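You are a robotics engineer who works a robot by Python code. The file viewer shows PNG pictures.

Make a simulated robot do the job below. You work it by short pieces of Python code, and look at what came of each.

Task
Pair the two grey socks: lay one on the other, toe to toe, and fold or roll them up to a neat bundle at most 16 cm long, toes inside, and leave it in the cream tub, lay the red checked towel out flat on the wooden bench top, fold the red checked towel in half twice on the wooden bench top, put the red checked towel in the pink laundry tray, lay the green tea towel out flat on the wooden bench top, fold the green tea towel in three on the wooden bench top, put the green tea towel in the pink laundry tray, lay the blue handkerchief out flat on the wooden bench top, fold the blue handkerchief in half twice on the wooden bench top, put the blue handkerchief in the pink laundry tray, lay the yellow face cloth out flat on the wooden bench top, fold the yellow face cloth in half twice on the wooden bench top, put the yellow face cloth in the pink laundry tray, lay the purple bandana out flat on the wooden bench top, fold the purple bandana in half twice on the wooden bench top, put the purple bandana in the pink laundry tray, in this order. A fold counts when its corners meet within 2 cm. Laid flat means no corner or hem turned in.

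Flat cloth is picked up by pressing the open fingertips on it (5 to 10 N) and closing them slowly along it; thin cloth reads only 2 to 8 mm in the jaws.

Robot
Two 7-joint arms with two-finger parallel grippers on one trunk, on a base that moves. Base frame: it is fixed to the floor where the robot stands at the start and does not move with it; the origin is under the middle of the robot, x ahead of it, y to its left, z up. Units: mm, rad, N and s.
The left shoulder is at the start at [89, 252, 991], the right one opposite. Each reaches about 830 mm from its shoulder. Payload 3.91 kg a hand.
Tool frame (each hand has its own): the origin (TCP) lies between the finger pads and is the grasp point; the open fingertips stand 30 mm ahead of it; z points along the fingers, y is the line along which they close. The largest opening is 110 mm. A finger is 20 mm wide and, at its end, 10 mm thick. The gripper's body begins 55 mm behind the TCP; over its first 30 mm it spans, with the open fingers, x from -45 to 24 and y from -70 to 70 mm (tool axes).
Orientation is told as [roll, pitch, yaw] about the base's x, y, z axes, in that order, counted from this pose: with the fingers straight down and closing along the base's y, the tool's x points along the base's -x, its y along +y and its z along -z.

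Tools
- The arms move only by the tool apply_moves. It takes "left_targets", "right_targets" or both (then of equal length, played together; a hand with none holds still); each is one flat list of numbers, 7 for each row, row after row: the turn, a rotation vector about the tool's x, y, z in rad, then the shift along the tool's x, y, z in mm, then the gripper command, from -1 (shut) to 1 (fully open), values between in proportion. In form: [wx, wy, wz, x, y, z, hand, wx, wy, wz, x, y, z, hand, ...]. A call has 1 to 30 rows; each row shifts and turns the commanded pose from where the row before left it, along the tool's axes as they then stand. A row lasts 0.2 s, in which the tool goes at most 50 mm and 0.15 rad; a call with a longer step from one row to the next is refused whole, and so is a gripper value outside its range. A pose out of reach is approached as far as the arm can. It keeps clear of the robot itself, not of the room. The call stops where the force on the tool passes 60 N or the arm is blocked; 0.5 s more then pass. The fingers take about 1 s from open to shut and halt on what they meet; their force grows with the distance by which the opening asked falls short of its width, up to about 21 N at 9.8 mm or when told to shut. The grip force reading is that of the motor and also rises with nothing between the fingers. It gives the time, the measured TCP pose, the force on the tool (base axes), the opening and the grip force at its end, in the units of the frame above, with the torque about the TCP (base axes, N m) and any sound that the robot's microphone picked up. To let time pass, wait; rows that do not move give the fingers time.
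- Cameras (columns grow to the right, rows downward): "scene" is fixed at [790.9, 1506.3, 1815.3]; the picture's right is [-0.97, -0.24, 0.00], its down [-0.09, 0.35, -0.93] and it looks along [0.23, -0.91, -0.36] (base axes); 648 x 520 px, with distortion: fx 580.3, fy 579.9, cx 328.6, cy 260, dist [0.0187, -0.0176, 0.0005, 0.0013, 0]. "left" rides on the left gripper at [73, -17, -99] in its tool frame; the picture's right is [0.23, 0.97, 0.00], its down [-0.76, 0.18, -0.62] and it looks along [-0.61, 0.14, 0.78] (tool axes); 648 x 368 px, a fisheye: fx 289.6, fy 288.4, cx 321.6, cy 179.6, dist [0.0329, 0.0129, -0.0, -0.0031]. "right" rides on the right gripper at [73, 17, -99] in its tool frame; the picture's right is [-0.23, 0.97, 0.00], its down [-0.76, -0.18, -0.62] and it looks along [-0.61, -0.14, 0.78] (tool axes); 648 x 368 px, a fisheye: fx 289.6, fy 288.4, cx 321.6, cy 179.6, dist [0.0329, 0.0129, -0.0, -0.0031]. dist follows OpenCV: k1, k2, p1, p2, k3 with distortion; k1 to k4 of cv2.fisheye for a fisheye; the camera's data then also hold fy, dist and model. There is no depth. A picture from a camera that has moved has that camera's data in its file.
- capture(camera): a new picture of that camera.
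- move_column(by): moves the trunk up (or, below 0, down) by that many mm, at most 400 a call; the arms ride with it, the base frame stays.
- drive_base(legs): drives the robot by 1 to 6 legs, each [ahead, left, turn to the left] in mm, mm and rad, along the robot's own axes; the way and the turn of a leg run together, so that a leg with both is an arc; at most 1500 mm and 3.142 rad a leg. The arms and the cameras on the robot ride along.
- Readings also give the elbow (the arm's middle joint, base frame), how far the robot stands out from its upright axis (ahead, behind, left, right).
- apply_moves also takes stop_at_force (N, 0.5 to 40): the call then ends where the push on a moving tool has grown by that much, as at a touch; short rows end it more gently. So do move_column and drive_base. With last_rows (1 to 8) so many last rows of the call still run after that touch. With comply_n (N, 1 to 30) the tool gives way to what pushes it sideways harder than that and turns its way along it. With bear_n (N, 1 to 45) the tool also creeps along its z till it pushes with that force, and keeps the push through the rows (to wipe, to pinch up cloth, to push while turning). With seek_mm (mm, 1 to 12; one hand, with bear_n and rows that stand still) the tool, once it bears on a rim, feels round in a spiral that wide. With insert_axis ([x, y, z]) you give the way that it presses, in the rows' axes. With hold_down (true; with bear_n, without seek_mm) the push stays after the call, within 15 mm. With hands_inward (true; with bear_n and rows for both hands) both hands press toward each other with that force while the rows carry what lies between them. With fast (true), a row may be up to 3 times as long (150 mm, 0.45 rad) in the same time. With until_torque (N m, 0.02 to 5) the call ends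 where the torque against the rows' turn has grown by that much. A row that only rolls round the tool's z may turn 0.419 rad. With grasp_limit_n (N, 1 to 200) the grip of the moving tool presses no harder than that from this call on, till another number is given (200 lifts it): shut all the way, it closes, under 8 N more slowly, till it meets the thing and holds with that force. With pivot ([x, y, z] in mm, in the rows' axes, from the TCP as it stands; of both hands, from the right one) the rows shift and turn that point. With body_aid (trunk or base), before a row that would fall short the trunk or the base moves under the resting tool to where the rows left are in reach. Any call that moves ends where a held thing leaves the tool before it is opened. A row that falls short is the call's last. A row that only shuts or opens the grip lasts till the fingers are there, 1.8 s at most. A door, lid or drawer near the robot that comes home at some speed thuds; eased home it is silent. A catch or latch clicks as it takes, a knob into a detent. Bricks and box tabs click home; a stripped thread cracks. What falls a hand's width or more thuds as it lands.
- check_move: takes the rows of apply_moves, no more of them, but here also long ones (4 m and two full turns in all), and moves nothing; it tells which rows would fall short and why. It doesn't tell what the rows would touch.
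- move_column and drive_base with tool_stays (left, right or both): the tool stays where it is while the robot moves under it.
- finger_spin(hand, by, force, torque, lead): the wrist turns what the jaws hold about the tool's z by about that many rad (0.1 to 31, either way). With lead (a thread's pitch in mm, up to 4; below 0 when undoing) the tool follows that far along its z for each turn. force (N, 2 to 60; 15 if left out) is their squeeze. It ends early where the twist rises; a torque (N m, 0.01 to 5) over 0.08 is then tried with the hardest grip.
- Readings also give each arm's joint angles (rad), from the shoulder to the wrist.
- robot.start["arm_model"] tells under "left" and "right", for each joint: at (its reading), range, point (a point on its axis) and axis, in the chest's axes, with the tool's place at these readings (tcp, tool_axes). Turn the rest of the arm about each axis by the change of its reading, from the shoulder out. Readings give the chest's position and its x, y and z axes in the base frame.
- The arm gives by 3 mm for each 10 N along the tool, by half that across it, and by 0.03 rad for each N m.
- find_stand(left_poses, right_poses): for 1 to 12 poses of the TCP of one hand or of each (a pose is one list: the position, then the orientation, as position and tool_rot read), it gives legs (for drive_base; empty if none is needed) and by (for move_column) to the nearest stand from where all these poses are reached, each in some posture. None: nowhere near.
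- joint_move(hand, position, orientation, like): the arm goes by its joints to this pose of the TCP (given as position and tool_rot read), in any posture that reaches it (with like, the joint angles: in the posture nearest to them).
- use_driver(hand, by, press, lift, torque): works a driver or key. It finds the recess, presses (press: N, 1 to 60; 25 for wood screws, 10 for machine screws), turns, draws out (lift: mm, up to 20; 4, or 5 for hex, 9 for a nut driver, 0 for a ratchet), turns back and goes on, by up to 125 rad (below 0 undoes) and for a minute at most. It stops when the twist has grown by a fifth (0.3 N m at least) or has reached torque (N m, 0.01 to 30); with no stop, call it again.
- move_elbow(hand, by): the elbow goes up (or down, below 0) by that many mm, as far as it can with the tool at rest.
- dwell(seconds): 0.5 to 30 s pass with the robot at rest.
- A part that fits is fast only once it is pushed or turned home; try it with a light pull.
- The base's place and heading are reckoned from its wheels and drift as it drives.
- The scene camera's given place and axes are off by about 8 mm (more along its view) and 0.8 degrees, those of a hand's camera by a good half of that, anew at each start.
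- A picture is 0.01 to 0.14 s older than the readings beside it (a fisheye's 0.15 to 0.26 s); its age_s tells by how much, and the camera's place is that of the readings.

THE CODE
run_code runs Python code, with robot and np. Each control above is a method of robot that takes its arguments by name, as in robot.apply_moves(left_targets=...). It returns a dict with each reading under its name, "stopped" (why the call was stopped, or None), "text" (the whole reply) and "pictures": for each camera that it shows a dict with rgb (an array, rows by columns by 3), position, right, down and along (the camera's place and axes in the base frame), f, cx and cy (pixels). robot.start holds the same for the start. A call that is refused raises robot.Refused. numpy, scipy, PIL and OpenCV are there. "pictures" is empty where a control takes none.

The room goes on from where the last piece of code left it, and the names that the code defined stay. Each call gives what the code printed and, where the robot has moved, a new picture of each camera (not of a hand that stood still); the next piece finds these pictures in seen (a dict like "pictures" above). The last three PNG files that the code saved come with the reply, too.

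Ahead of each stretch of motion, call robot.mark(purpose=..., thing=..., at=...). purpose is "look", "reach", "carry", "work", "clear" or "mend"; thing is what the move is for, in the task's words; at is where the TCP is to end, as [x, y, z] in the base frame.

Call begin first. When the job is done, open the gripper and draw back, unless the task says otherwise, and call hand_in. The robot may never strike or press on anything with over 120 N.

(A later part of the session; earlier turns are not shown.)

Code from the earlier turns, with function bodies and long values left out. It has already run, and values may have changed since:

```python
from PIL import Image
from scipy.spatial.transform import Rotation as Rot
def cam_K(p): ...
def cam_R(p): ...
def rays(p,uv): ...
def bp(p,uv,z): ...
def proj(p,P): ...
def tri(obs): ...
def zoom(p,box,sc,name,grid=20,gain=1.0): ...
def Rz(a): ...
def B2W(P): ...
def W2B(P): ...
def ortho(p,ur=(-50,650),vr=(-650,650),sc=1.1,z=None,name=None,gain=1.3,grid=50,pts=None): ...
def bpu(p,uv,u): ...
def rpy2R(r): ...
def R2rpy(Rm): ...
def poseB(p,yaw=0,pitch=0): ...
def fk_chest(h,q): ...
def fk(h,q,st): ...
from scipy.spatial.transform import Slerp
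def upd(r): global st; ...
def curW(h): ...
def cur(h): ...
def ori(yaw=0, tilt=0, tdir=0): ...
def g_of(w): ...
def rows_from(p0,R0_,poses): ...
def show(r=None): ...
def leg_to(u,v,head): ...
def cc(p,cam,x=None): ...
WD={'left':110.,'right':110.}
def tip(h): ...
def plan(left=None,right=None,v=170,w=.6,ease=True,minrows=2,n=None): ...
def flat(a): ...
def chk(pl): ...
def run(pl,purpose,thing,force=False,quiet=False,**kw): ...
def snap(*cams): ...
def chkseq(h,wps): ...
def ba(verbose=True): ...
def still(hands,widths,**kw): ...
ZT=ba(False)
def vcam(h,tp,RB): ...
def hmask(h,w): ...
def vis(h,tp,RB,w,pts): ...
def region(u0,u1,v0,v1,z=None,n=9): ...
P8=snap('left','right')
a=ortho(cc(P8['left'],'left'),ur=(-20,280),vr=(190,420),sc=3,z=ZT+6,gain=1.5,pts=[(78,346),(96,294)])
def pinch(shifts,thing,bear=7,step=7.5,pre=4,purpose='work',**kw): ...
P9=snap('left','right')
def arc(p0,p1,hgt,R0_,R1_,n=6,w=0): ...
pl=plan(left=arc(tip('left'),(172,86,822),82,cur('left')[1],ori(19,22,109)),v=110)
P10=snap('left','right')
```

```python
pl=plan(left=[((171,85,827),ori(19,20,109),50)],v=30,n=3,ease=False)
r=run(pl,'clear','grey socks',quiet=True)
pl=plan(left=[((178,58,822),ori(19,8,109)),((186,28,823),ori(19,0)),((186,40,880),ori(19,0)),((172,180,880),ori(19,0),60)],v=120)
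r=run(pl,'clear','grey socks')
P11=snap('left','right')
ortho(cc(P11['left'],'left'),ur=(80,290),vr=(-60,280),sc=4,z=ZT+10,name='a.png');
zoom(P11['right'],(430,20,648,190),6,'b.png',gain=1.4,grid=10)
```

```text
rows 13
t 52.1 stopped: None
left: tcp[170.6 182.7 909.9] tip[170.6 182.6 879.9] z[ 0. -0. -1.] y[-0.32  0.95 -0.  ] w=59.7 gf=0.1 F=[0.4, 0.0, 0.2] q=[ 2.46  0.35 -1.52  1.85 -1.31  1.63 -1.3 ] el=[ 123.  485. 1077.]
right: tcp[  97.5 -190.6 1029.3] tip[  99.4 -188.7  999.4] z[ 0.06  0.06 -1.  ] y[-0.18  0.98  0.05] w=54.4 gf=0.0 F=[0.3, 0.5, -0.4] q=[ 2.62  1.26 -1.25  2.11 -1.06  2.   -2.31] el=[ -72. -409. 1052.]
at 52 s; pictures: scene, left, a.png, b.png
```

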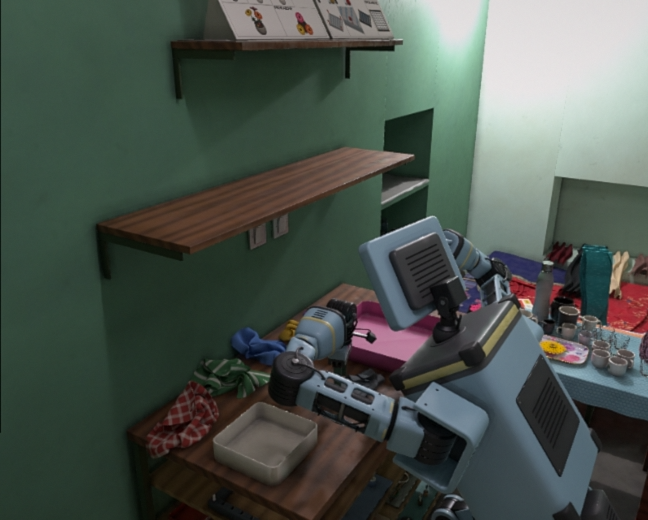

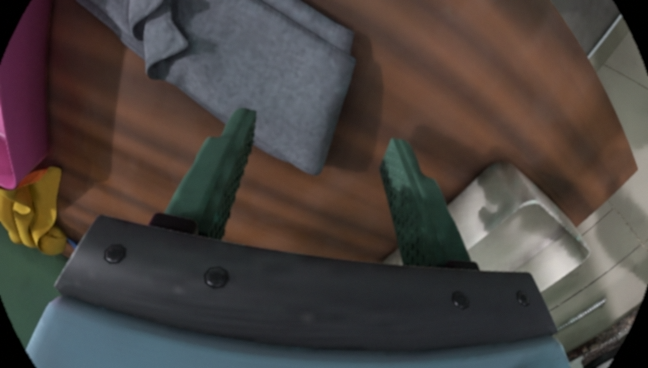

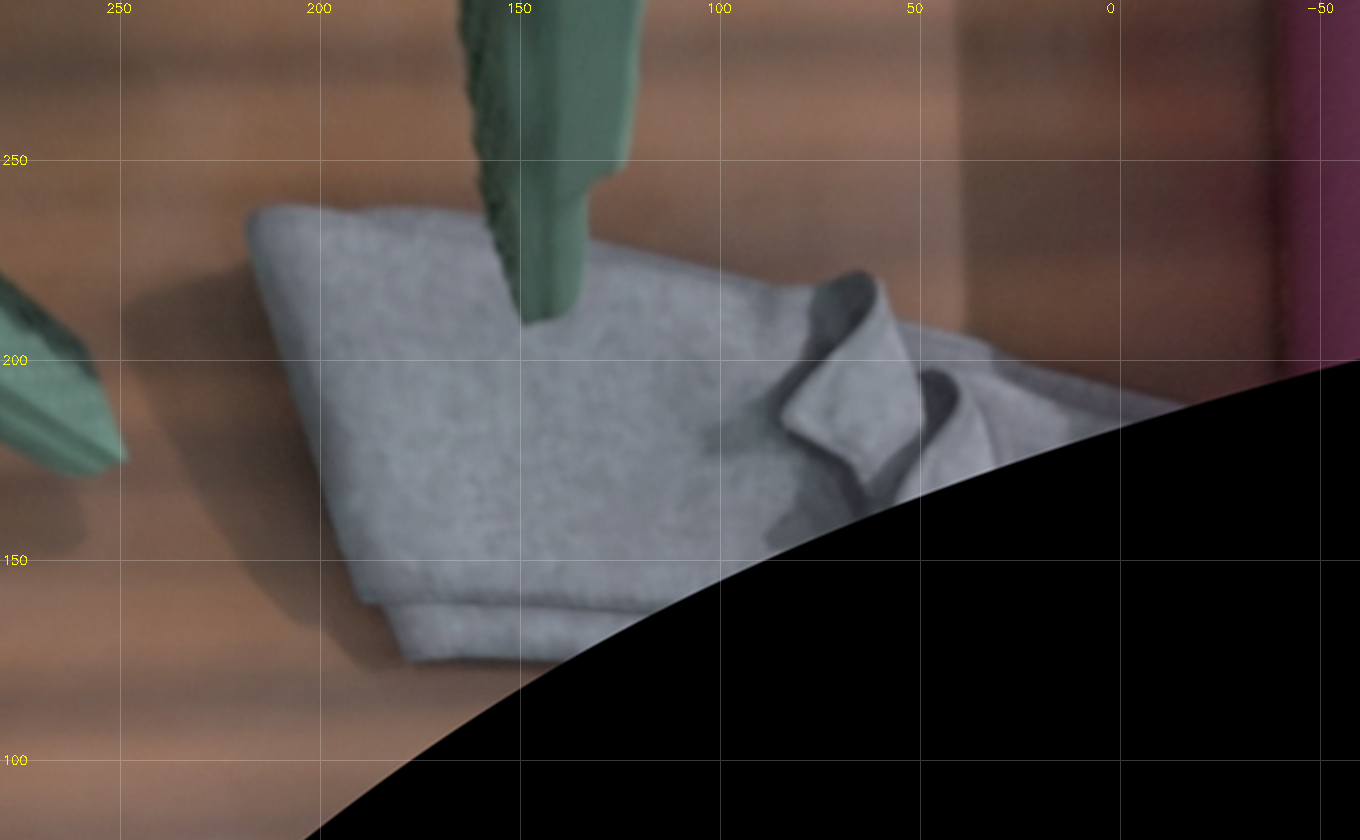

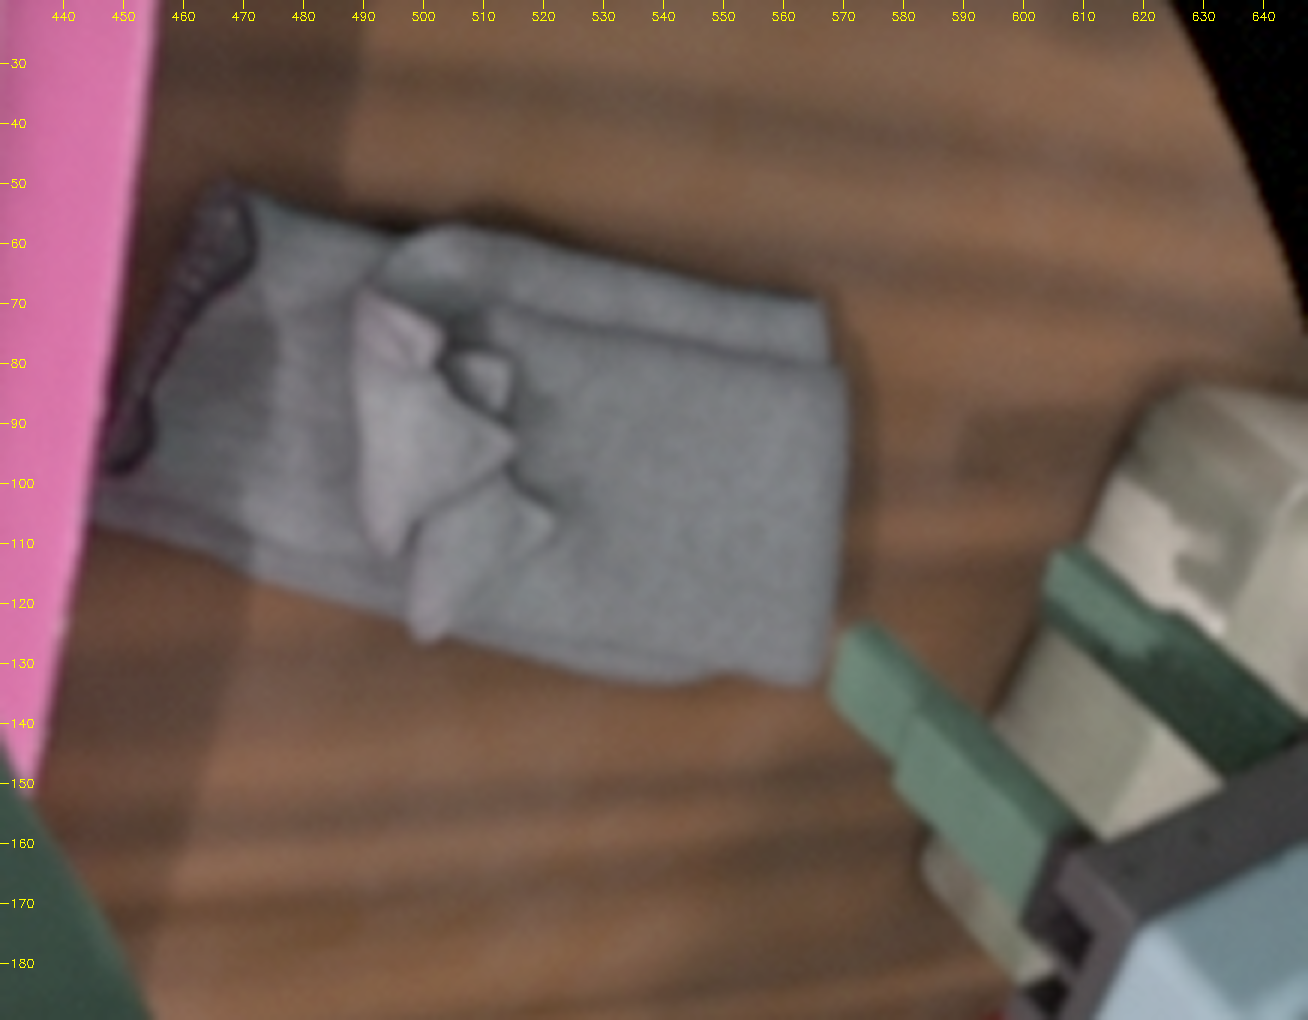

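```python
r=run(plan(left=[((181,190,840),ori(16,6,-74),52),((181,190,811),)],v=90),'reach','grey socks',quiet=True)
r=pinch({'left':(6,-20,0)},'grey socks')
P12=snap('left','right')
zoom(P12['right'],(430,20,648,190),6,'b.png',gain=1.4,grid=10)
```

```text
t 57.0 stopped: None
left: tcp[187.8 171.1 836.3] tip[188.8 168.1 806.5] z[ 0.04 -0.1  -0.99] y[-0.28  0.96 -0.11] w=8.0 gf=15.1 F=[0.2, 2.9, 7.1] q=[ 2.3   0.37 -1.59  1.87 -1.5   1.46 -1.36] el=[ 130.  497. 1026.]
right: tcp[  97.3 -190.4 1029.4] tip[  99.2 -188.6  999.5] z[ 0.06  0.06 -1.  ] y[-0.18  0.98  0.05] w=54.4 gf=0.0 F=[0.0, -0.1, -0.5] q=[ 2.61  1.26 -1.25  2.12 -1.06  2.   -2.31] el=[ -71. -412. 1056.]
at 57 s; pictures: scene, left, b.png
```

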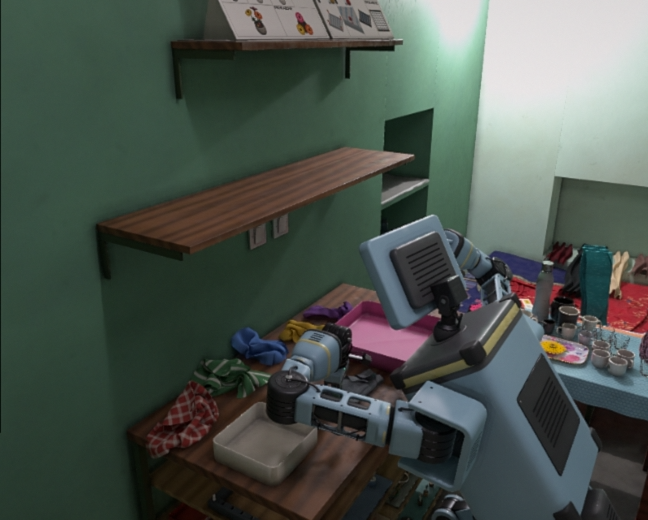

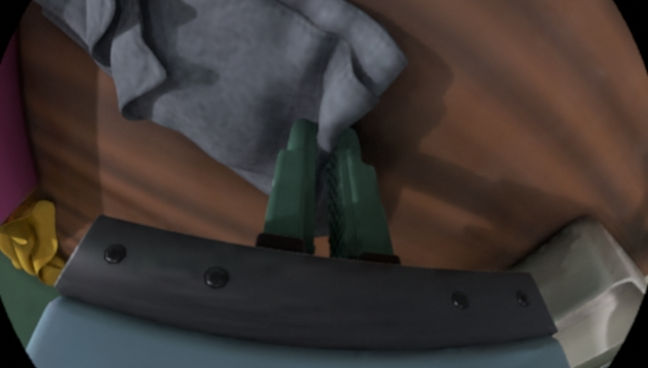

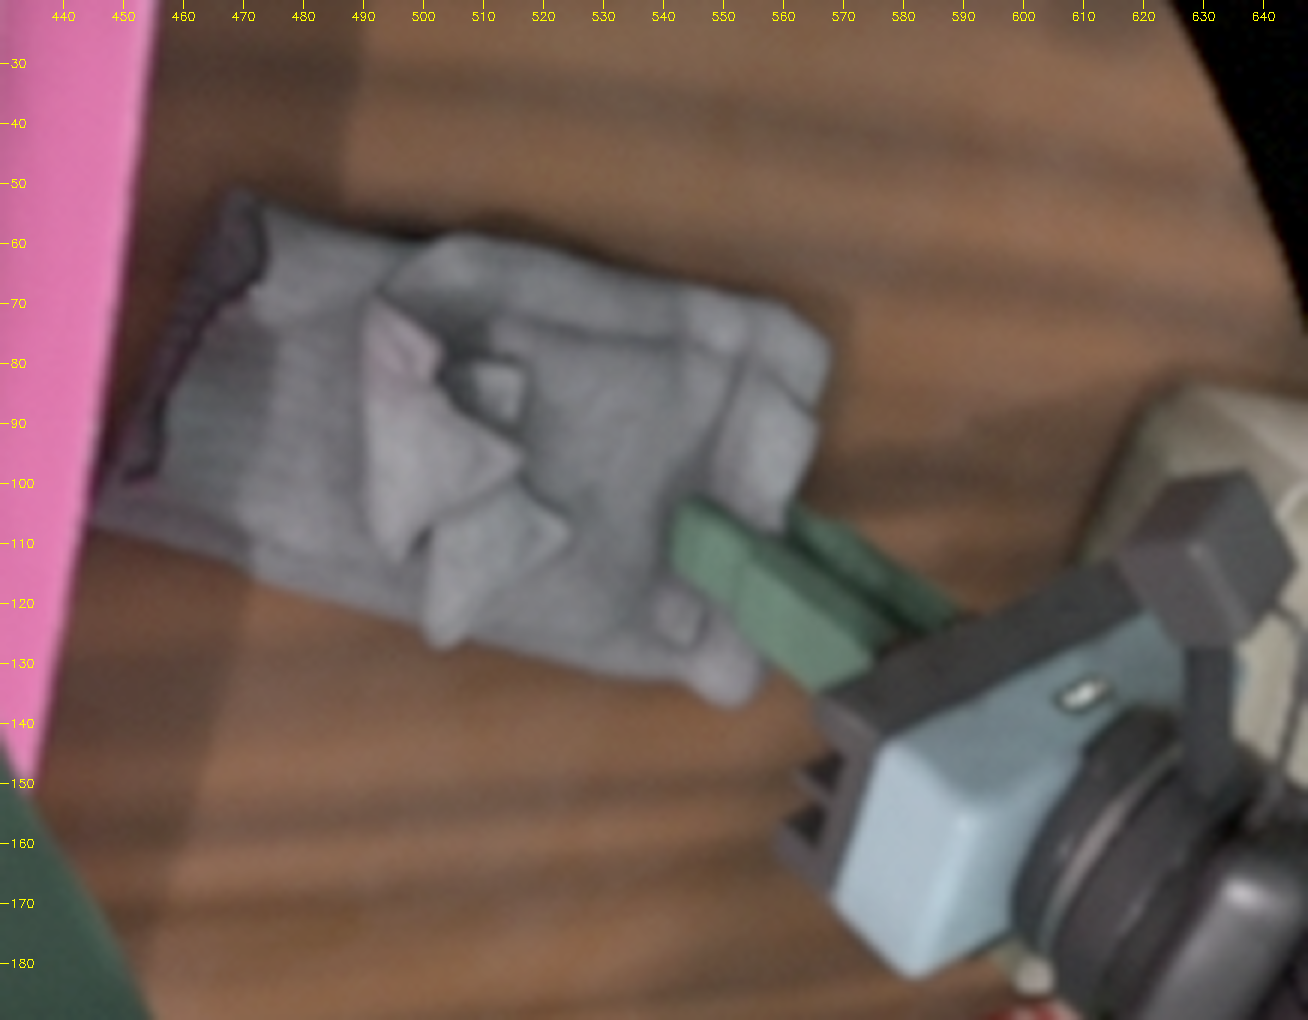

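```python
pl=plan(left=arc(tip('left'),(166,28,830),56,cur('left')[1],ori(-15,20,80)),v=90)
print(chk(pl))
r=run(pl,'work','grey socks')
P13=snap('left','right')
zoom(P13['right'],(430,20,648,190),6,'b.png',gain=1.4,grid=10)
```

```text
left hand would fall short: row 9, 10, 11, 12, 13 (row 9: the arm would meet the robot's body; short by 6.0 mm and 0.035 rad; no clear posture reaches the last pose from here; it does with the base -71.0 mm ahead and -71.0 to the left; it does with the tool turned by [-0.227, 0.14, 0.017] rad about the base axes; with body_aid the robot looks for a place from which the rows are in reach)
CHECK: left hand would fall short: row 9, 10, 11, 12, 13 (row 9: the arm would meet the robot's body; short by 6.0 mm and 0.035 rad; no clear posture reaches the last pose from here; it does with the base -71.0 mm ahead and -71.0 to the left; it does with the tool turned by [-0.227, 0.14, 0.017] rad about the base axes; with body_aid the robot looks for a place from which the rows are in reach)
Traceback (most recent call last):
  File "code35", line 4, in <module>
    r=run(pl,'work','grey socks')
  File "code15", line 45, in run
    if not force: raise RuntimeError('not in reach')
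                  ^^^^^^^^^^^^^^^^^^^^^^^^^^^^^^^^^^
RuntimeError: not in reach
at 57 s; pictures: scene
```

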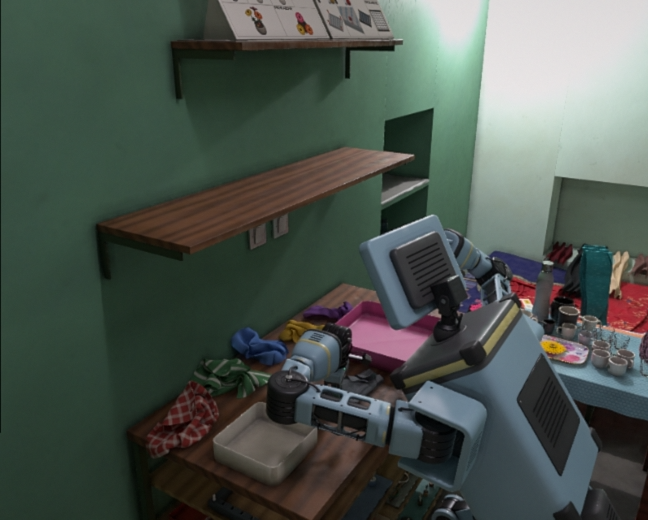

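```python
for o in (ori(-15,18,115),ori(-15,12,115),ori(-15,8,130),ori(-15,0)):
    pl=plan(left=arc(tip('left'),(166,28,830),56,cur('left')[1],o),v=90);t=chk(pl);print(t[:150])
    if t.startswith('every'): break
r=run(pl,'work','grey socks')
P13=snap('left','right')
zoom(P13['right'],(430,20,648,190),6,'b.png',gain=1.4,grid=10)
```

```text
left hand would fall short: row 10, 11, 12 (row 10: the arm would meet the robot's body; short by 20.0 mm and 0.07 rad; no clear posture reaches the l
left hand would fall short: row 11, 12 (row 11: the arm would meet the robot's body; short by 9.0 mm and 0.017 rad; the last pose is in reach with the
every row is in reach
rows 13
t 60.3 stopped: None
left: tcp[167.5  23.4 857.4] tip[164.7  26.6 827.7] z[-0.09  0.11 -0.99] y[0.26 0.96 0.08] w=7.4 gf=13.9 F=[0.1, 0.4, 0.9] q=[ 2.33 -0.2  -1.56  1.28 -1.36  1.7  -1.92] el=[ 129.  309. 1036.]
right: tcp[  97.6 -190.5 1029.3] tip[  99.5 -188.5  999.4] z[ 0.06  0.06 -1.  ] y[-0.18  0.98  0.05] w=54.4 gf=0.1 F=[-0.3, 0.5, 0.1] q=[ 2.61  1.26 -1.25  2.12 -1.06  2.   -2.31] el=[ -71. -412. 1056.]
at 60 s; pictures: scene, left, b.png
```

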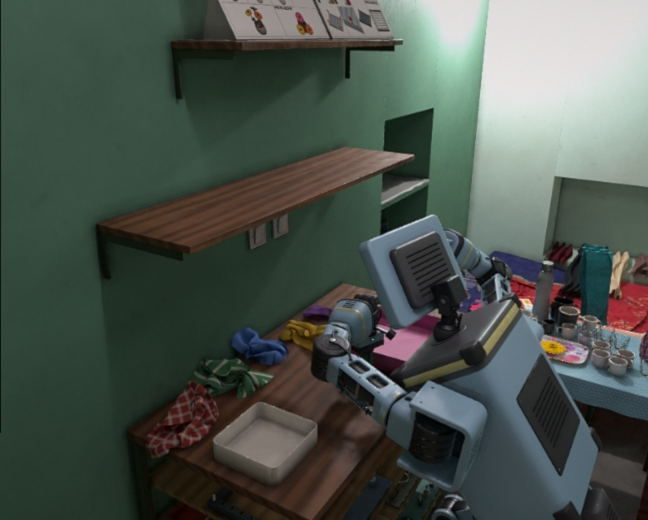

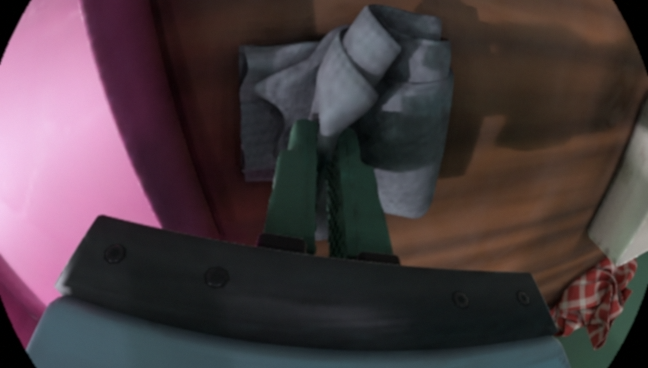

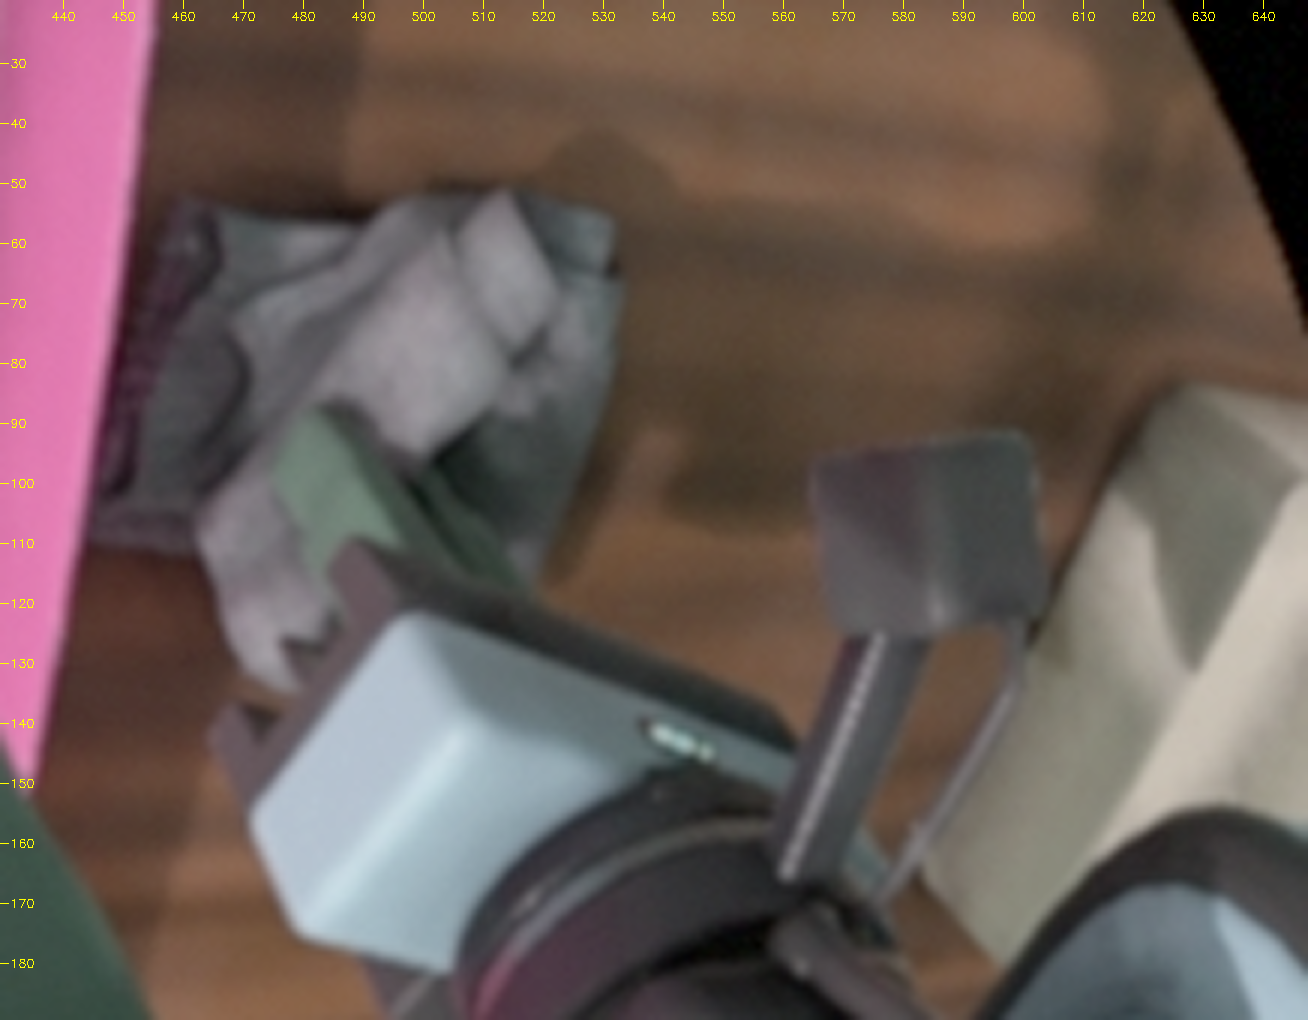

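```python
zoom(P13['left'],(200,0,480,250),4.5,'a.png',gain=1.5,grid=10)
cl,cr=cc(P13['left'],'left'),cc(P13['right'],'right')
X,e=tri([(cl,(254,88)),(cr,(468,73))]);print(W2B(X).round(),e)
print(W2B(bp(cl,[(240,45),(243,180),(440,18),(450,42),(422,217)],808)).round())
```

```text
[138.  -2. 820.] [np.float64(0.3), np.float64(0.3)]
[[117.  -8. 808.]
 [196. -19. 808.]
 [107.  96. 808.]
 [120. 103. 808.]
 [243. 101. 808.]]
at 60 s; pictures: a.png
```

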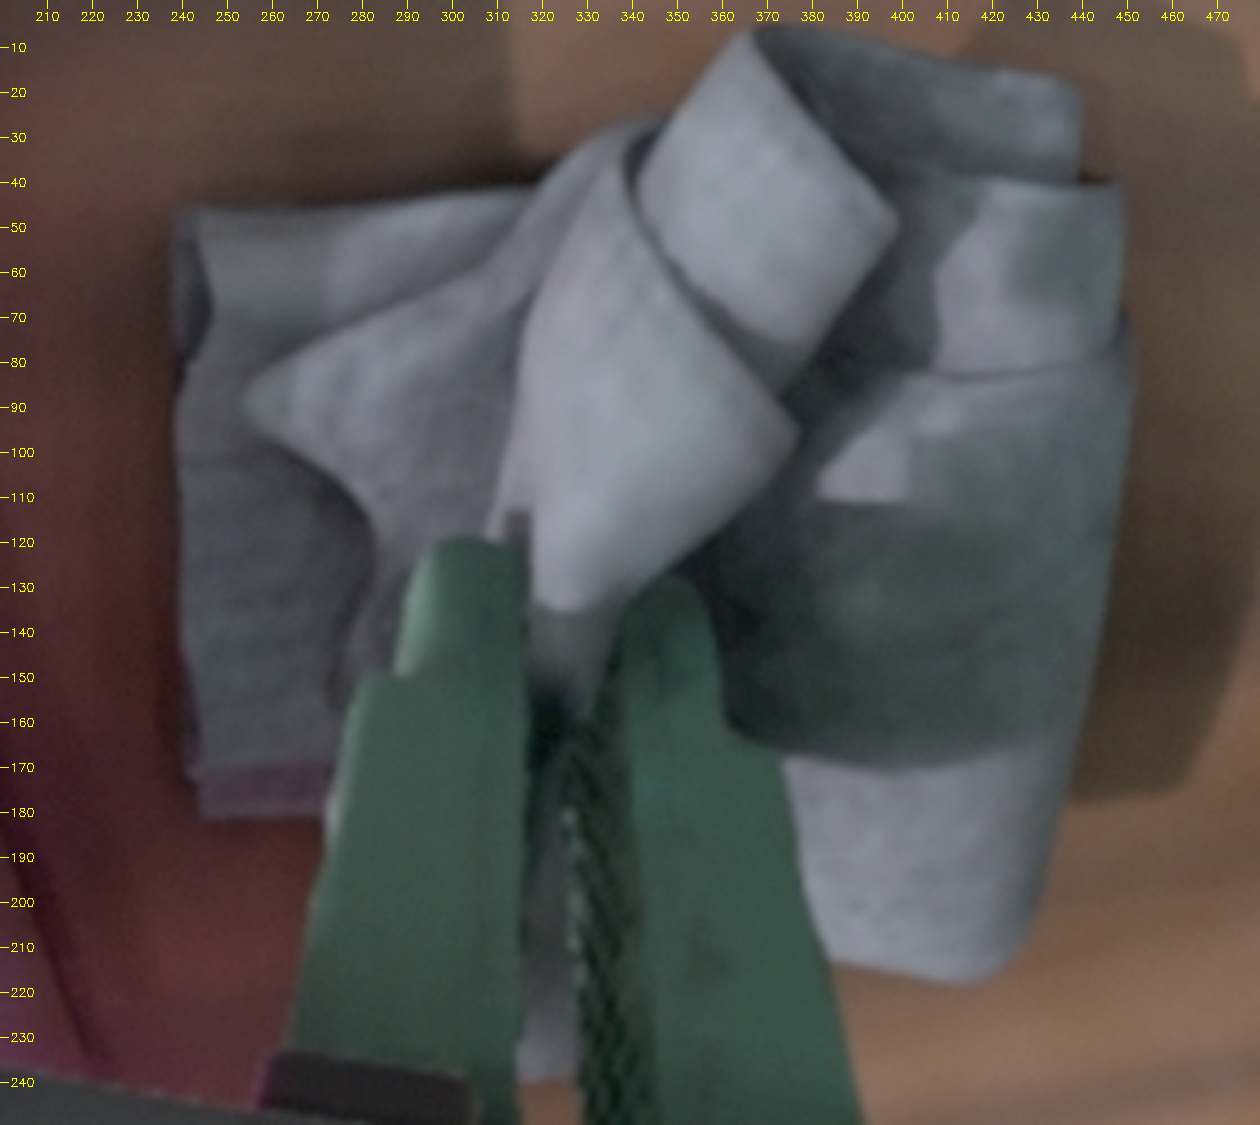

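```python
pl=plan(left=arc(tip('left'),(189,170,812),58,cur('left')[1],ori(16,0)),v=110)
r=run(pl,'mend','grey socks',quiet=True)
pl=plan(left=[((189,171,816),None,45),((182,150,860),ori(10),70),((172,75,875),ori(0),70)],v=120)
r=run(pl,'mend','grey socks')
P14=snap('left','right')
zoom(P14['right'],(430,20,648,190),6,'b.png',gain=1.4,grid=10);zoom(P14['left'],(130,0,500,200),4,'a.png',gain=1.4,grid=10)
```

```text
rows 9
t 65.5 stopped: None
left: tcp[172.2  74.9 904.9] tip[172.3  74.8 874.9] z[ 0.01 -0.   -1.  ] y[-0.01  1.   -0.  ] w=69.5 gf=0.1 F=[-0.2, -0.7, -0.6] q=[ 2.41  0.03 -1.52  1.57 -1.36  1.63 -1.59] el=[ 136.  382. 1068.]
right: tcp[  97.6 -190.6 1029.2] tip[  99.4 -188.7  999.3] z[ 0.06  0.06 -1.  ] y[-0.18  0.98  0.05] w=54.4 gf=0.0 F=[0.7, -0.8, 1.1] q=[ 2.6   1.26 -1.25  2.12 -1.07  1.99 -2.31] el=[ -75. -412. 1055.]
at 66 s; pictures: scene, left, b.png, a.png
```

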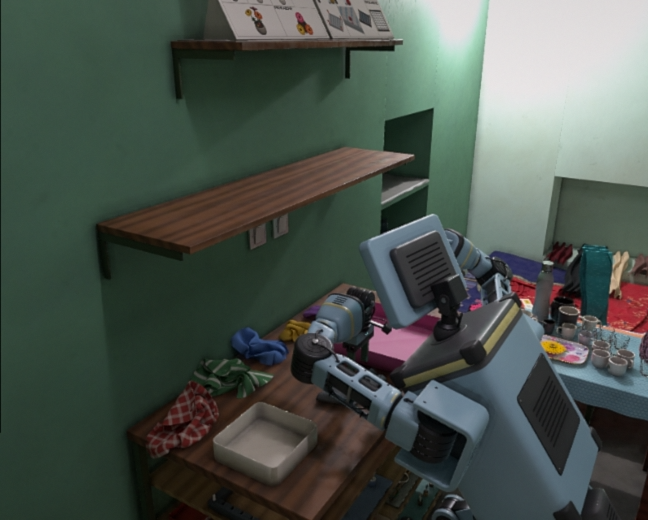

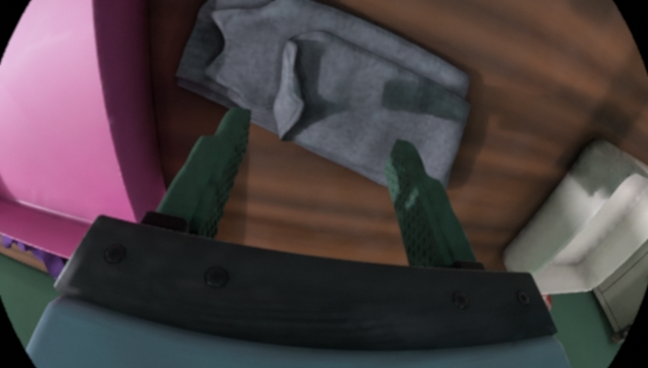

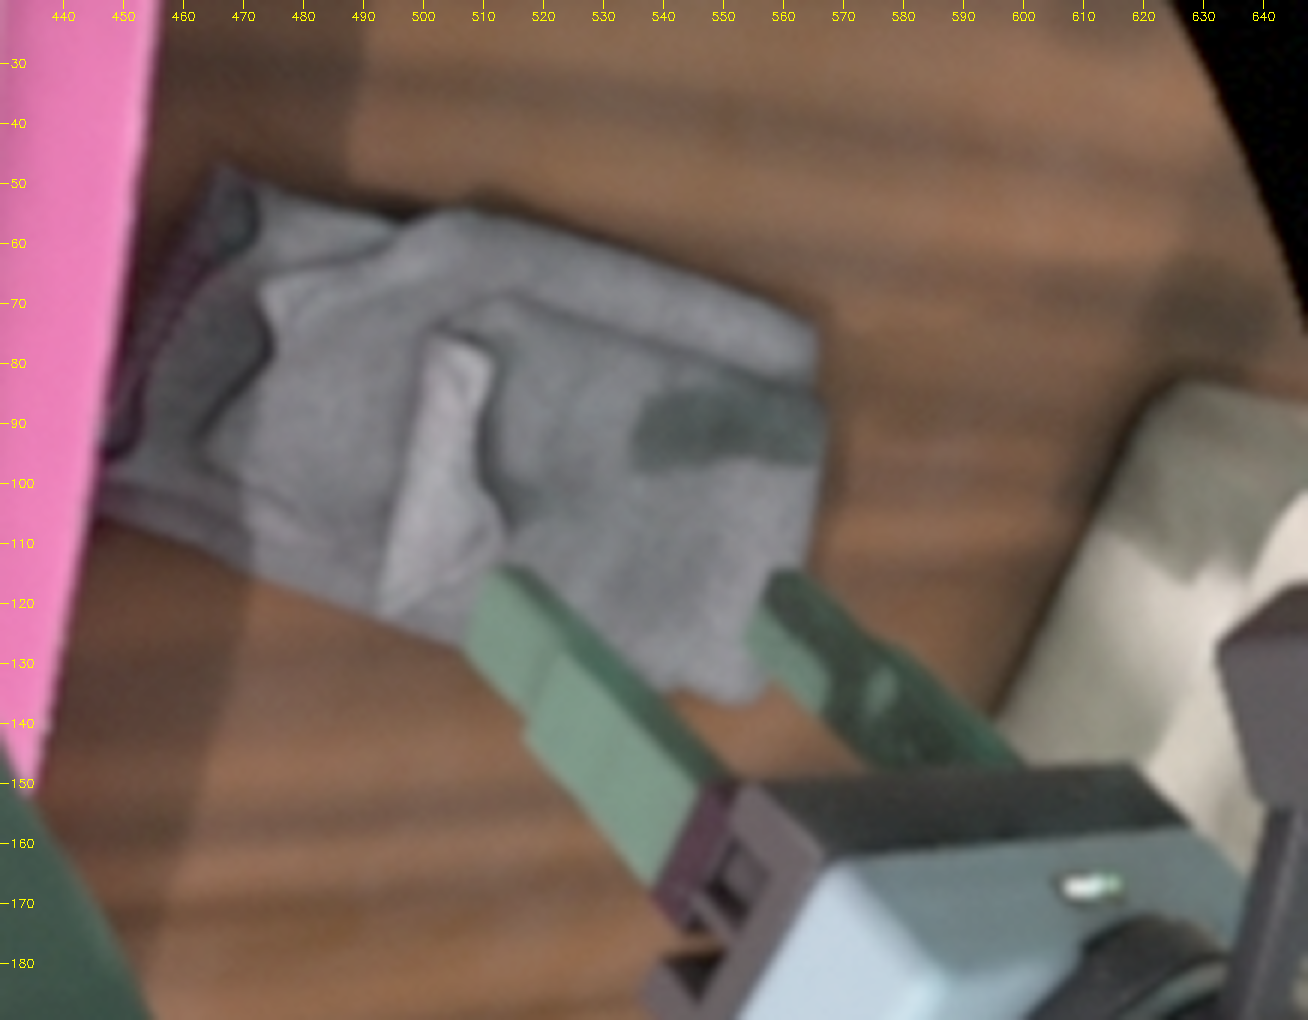

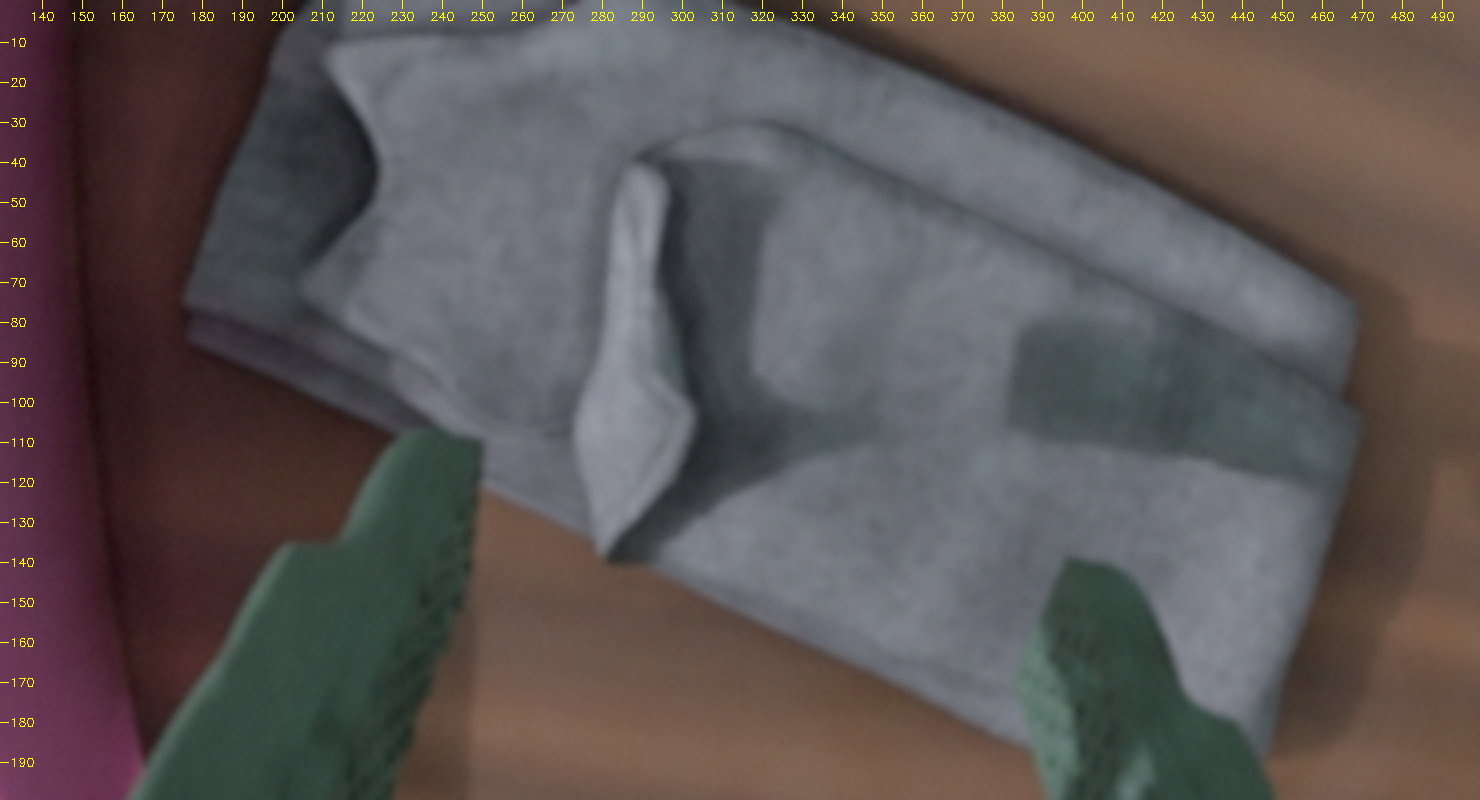

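```python
def T2(Pp,a,b,cams=('left','right')):
    X,e=tri([(cc(Pp[cams[0]],cams[0]),a),(cc(Pp[cams[1]],cams[1]),b)]);return W2B(X).round(),e[0]
for n,a,b in [('near tip',(211,15),(473,67)),('far tip',(204,71),(463,93)),('notch',(224,40),(475,77)),('Bcurl tip',(303,104),(513,108)),('Bcurl near',(289,41),(502,75)),('F1 near',(469,77),(566,74)),('cuff far',(176,84),(443,105))]: print(n,T2(P14,a,b))
ortho(cc(P14['left'],'left'),ur=(80,290),vr=(-60,280),sc=4,z=ZT+10,name='a.png');
```

```text
near tip (array([129.,   0., 825.]), np.float64(0.6))
far tip (array([166.,  -4., 821.]), np.float64(0.8))
notch (array([143.,   8., 821.]), np.float64(0.9))
Bcurl tip (array([171.,  63., 844.]), np.float64(2.4))
Bcurl near (array([138.,  48., 823.]), np.float64(0.6))
F1 near (array([130., 169., 819.]), np.float64(1.3))
cuff far (array([183., -27., 817.]), np.float64(1.8))
at 66 s; pictures: a.png
```

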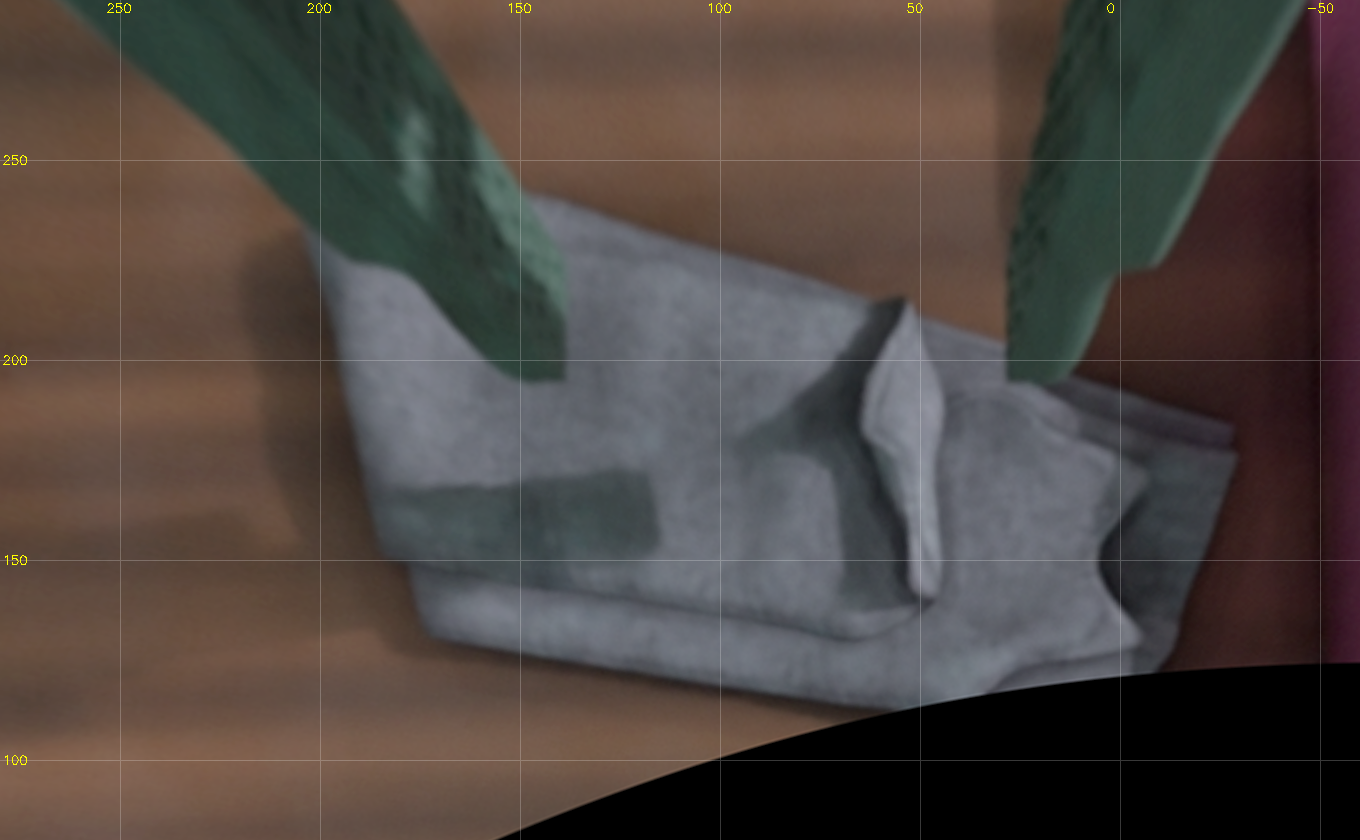

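```python
o=ori(0,7,90)
pl=plan(left=[((152,35,850),o,84),((151,34,812),o,84)],v=100)
r=run(pl,'mend','grey socks',quiet=True)
pl=plan(left=[((153,84,813.5),o),((156,100,821),o),((161,138,823),o),((170,160,865),ori(10,0),60)],v=70)
r=run(pl,'mend','grey socks')
P15=snap('left','right')
zoom(P15['right'],(430,20,648,190),6,'b.png',gain=1.4,grid=10);ortho(cc(P15['left'],'left'),ur=(80,290),vr=(-60,280),sc=4,z=ZT+10,name='a.png');
```

```text
rows 13
t 70.7 stopped: None
left: tcp[169.2 158.7 891.9] tip[169.2 158.7 861.9] z[ 0.  0. -1.] y[-0.18  0.98  0.  ] w=59.6 gf=0.0 F=[0.3, 0.3, 0.3] q=[ 2.41  0.28 -1.55  1.81 -1.35  1.6  -1.42] el=[ 132.  464. 1067.]
right: tcp[  97.6 -190.6 1029.3] tip[  99.4 -188.7  999.4] z[ 0.06  0.06 -1.  ] y[-0.18  0.98  0.05] w=54.4 gf=0.1 F=[0.2, -0.2, 0.4] q=[ 2.61  1.26 -1.25  2.12 -1.07  2.   -2.31] el=[ -75. -410. 1054.]
at 71 s; pictures: scene, left, b.png, a.png
```

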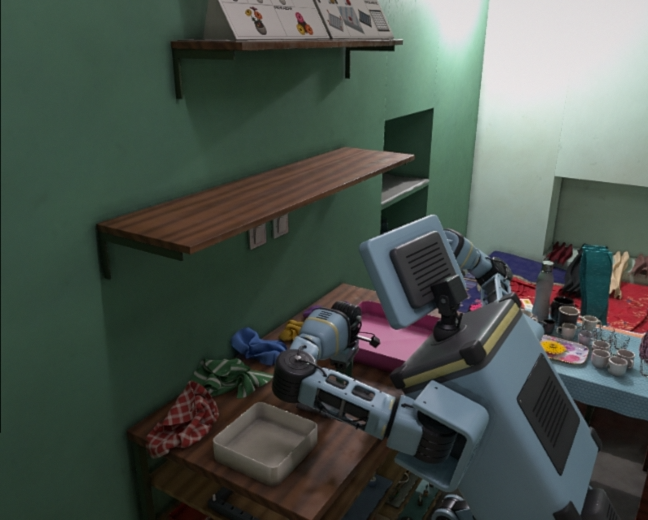

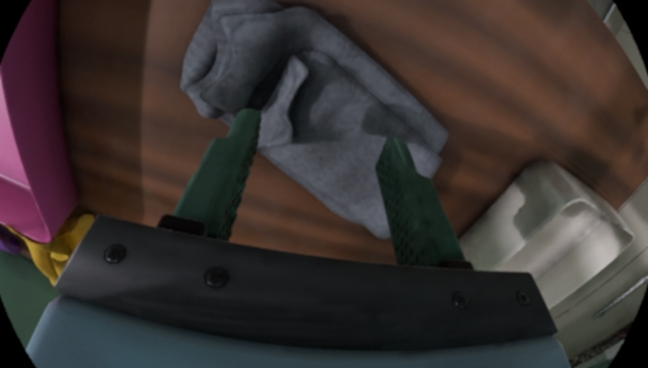

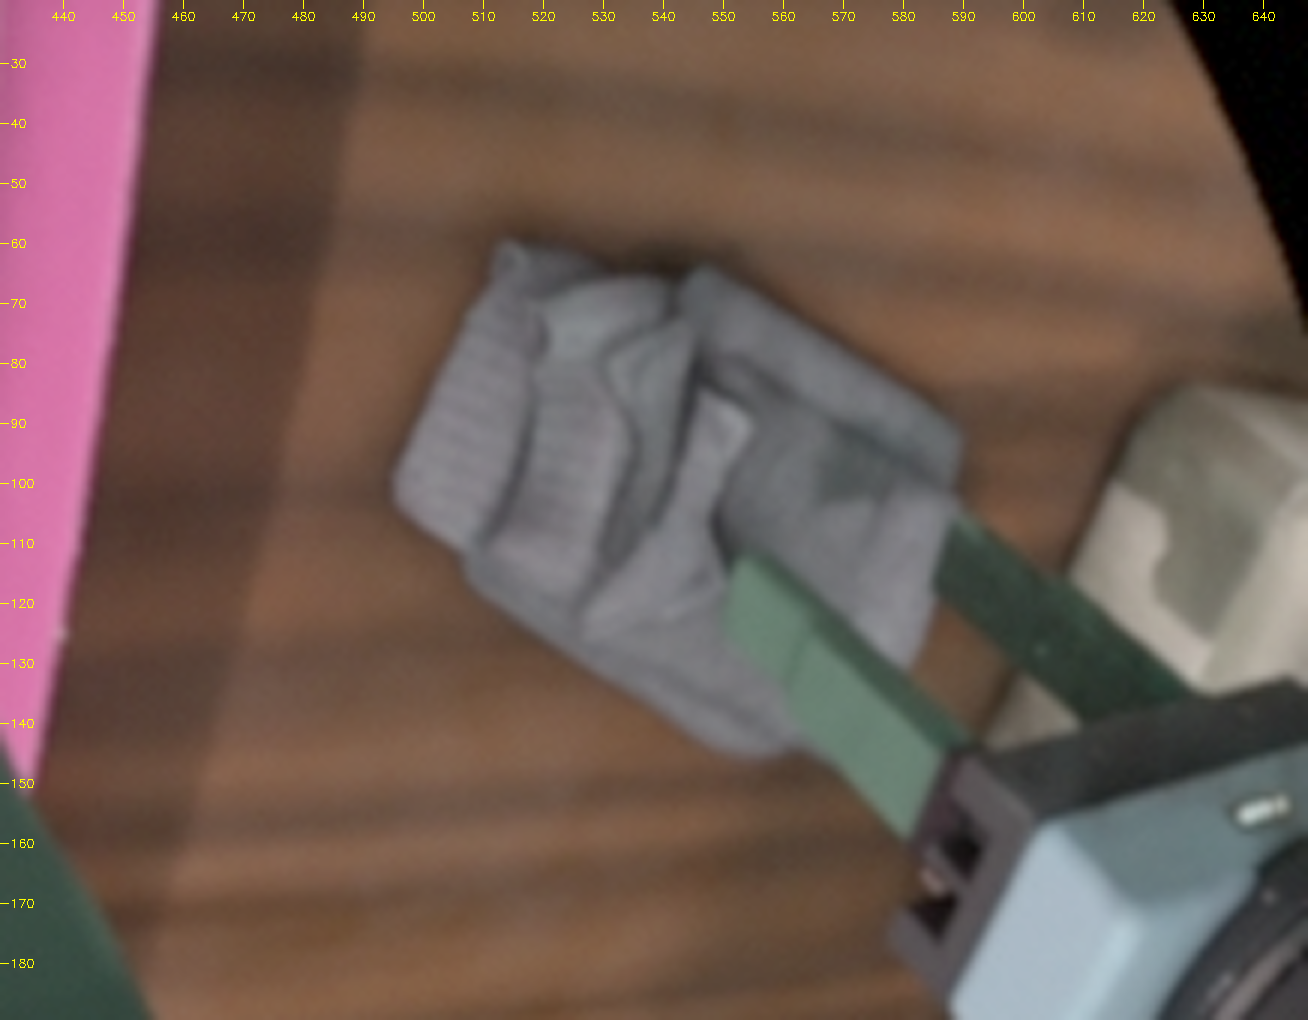

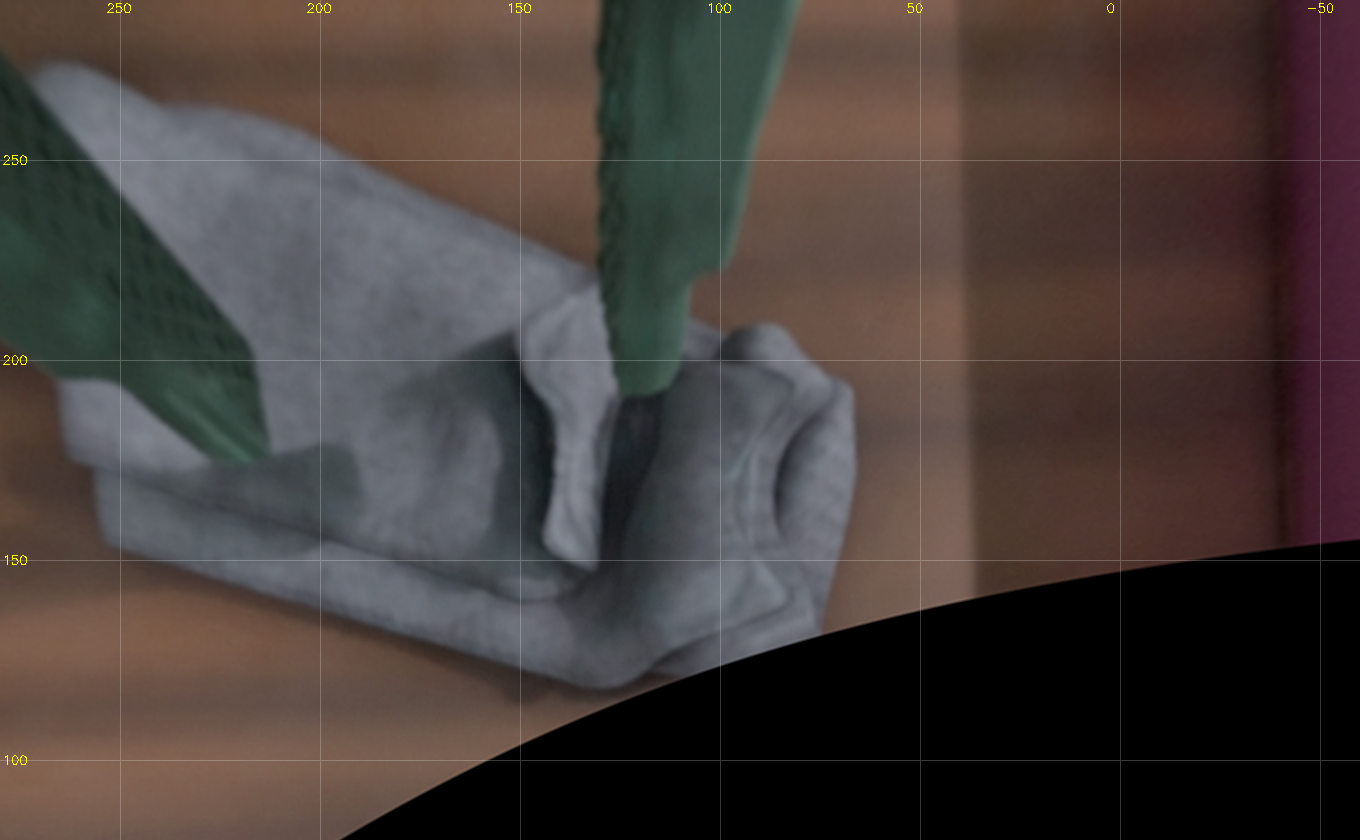

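```python
zoom(P15['left'],(160,0,470,250),4.5,'a.png',gain=1.6,grid=10)
zoom(P15['right'],(480,45,610,160),10,'b.png',gain=1.5,grid=10)
zoom(seen['scene'],(280,340,420,440),9,'c.png',gain=1.6,grid=10)
```

```text
at 71 s; pictures: a.png, b.png, c.png
```

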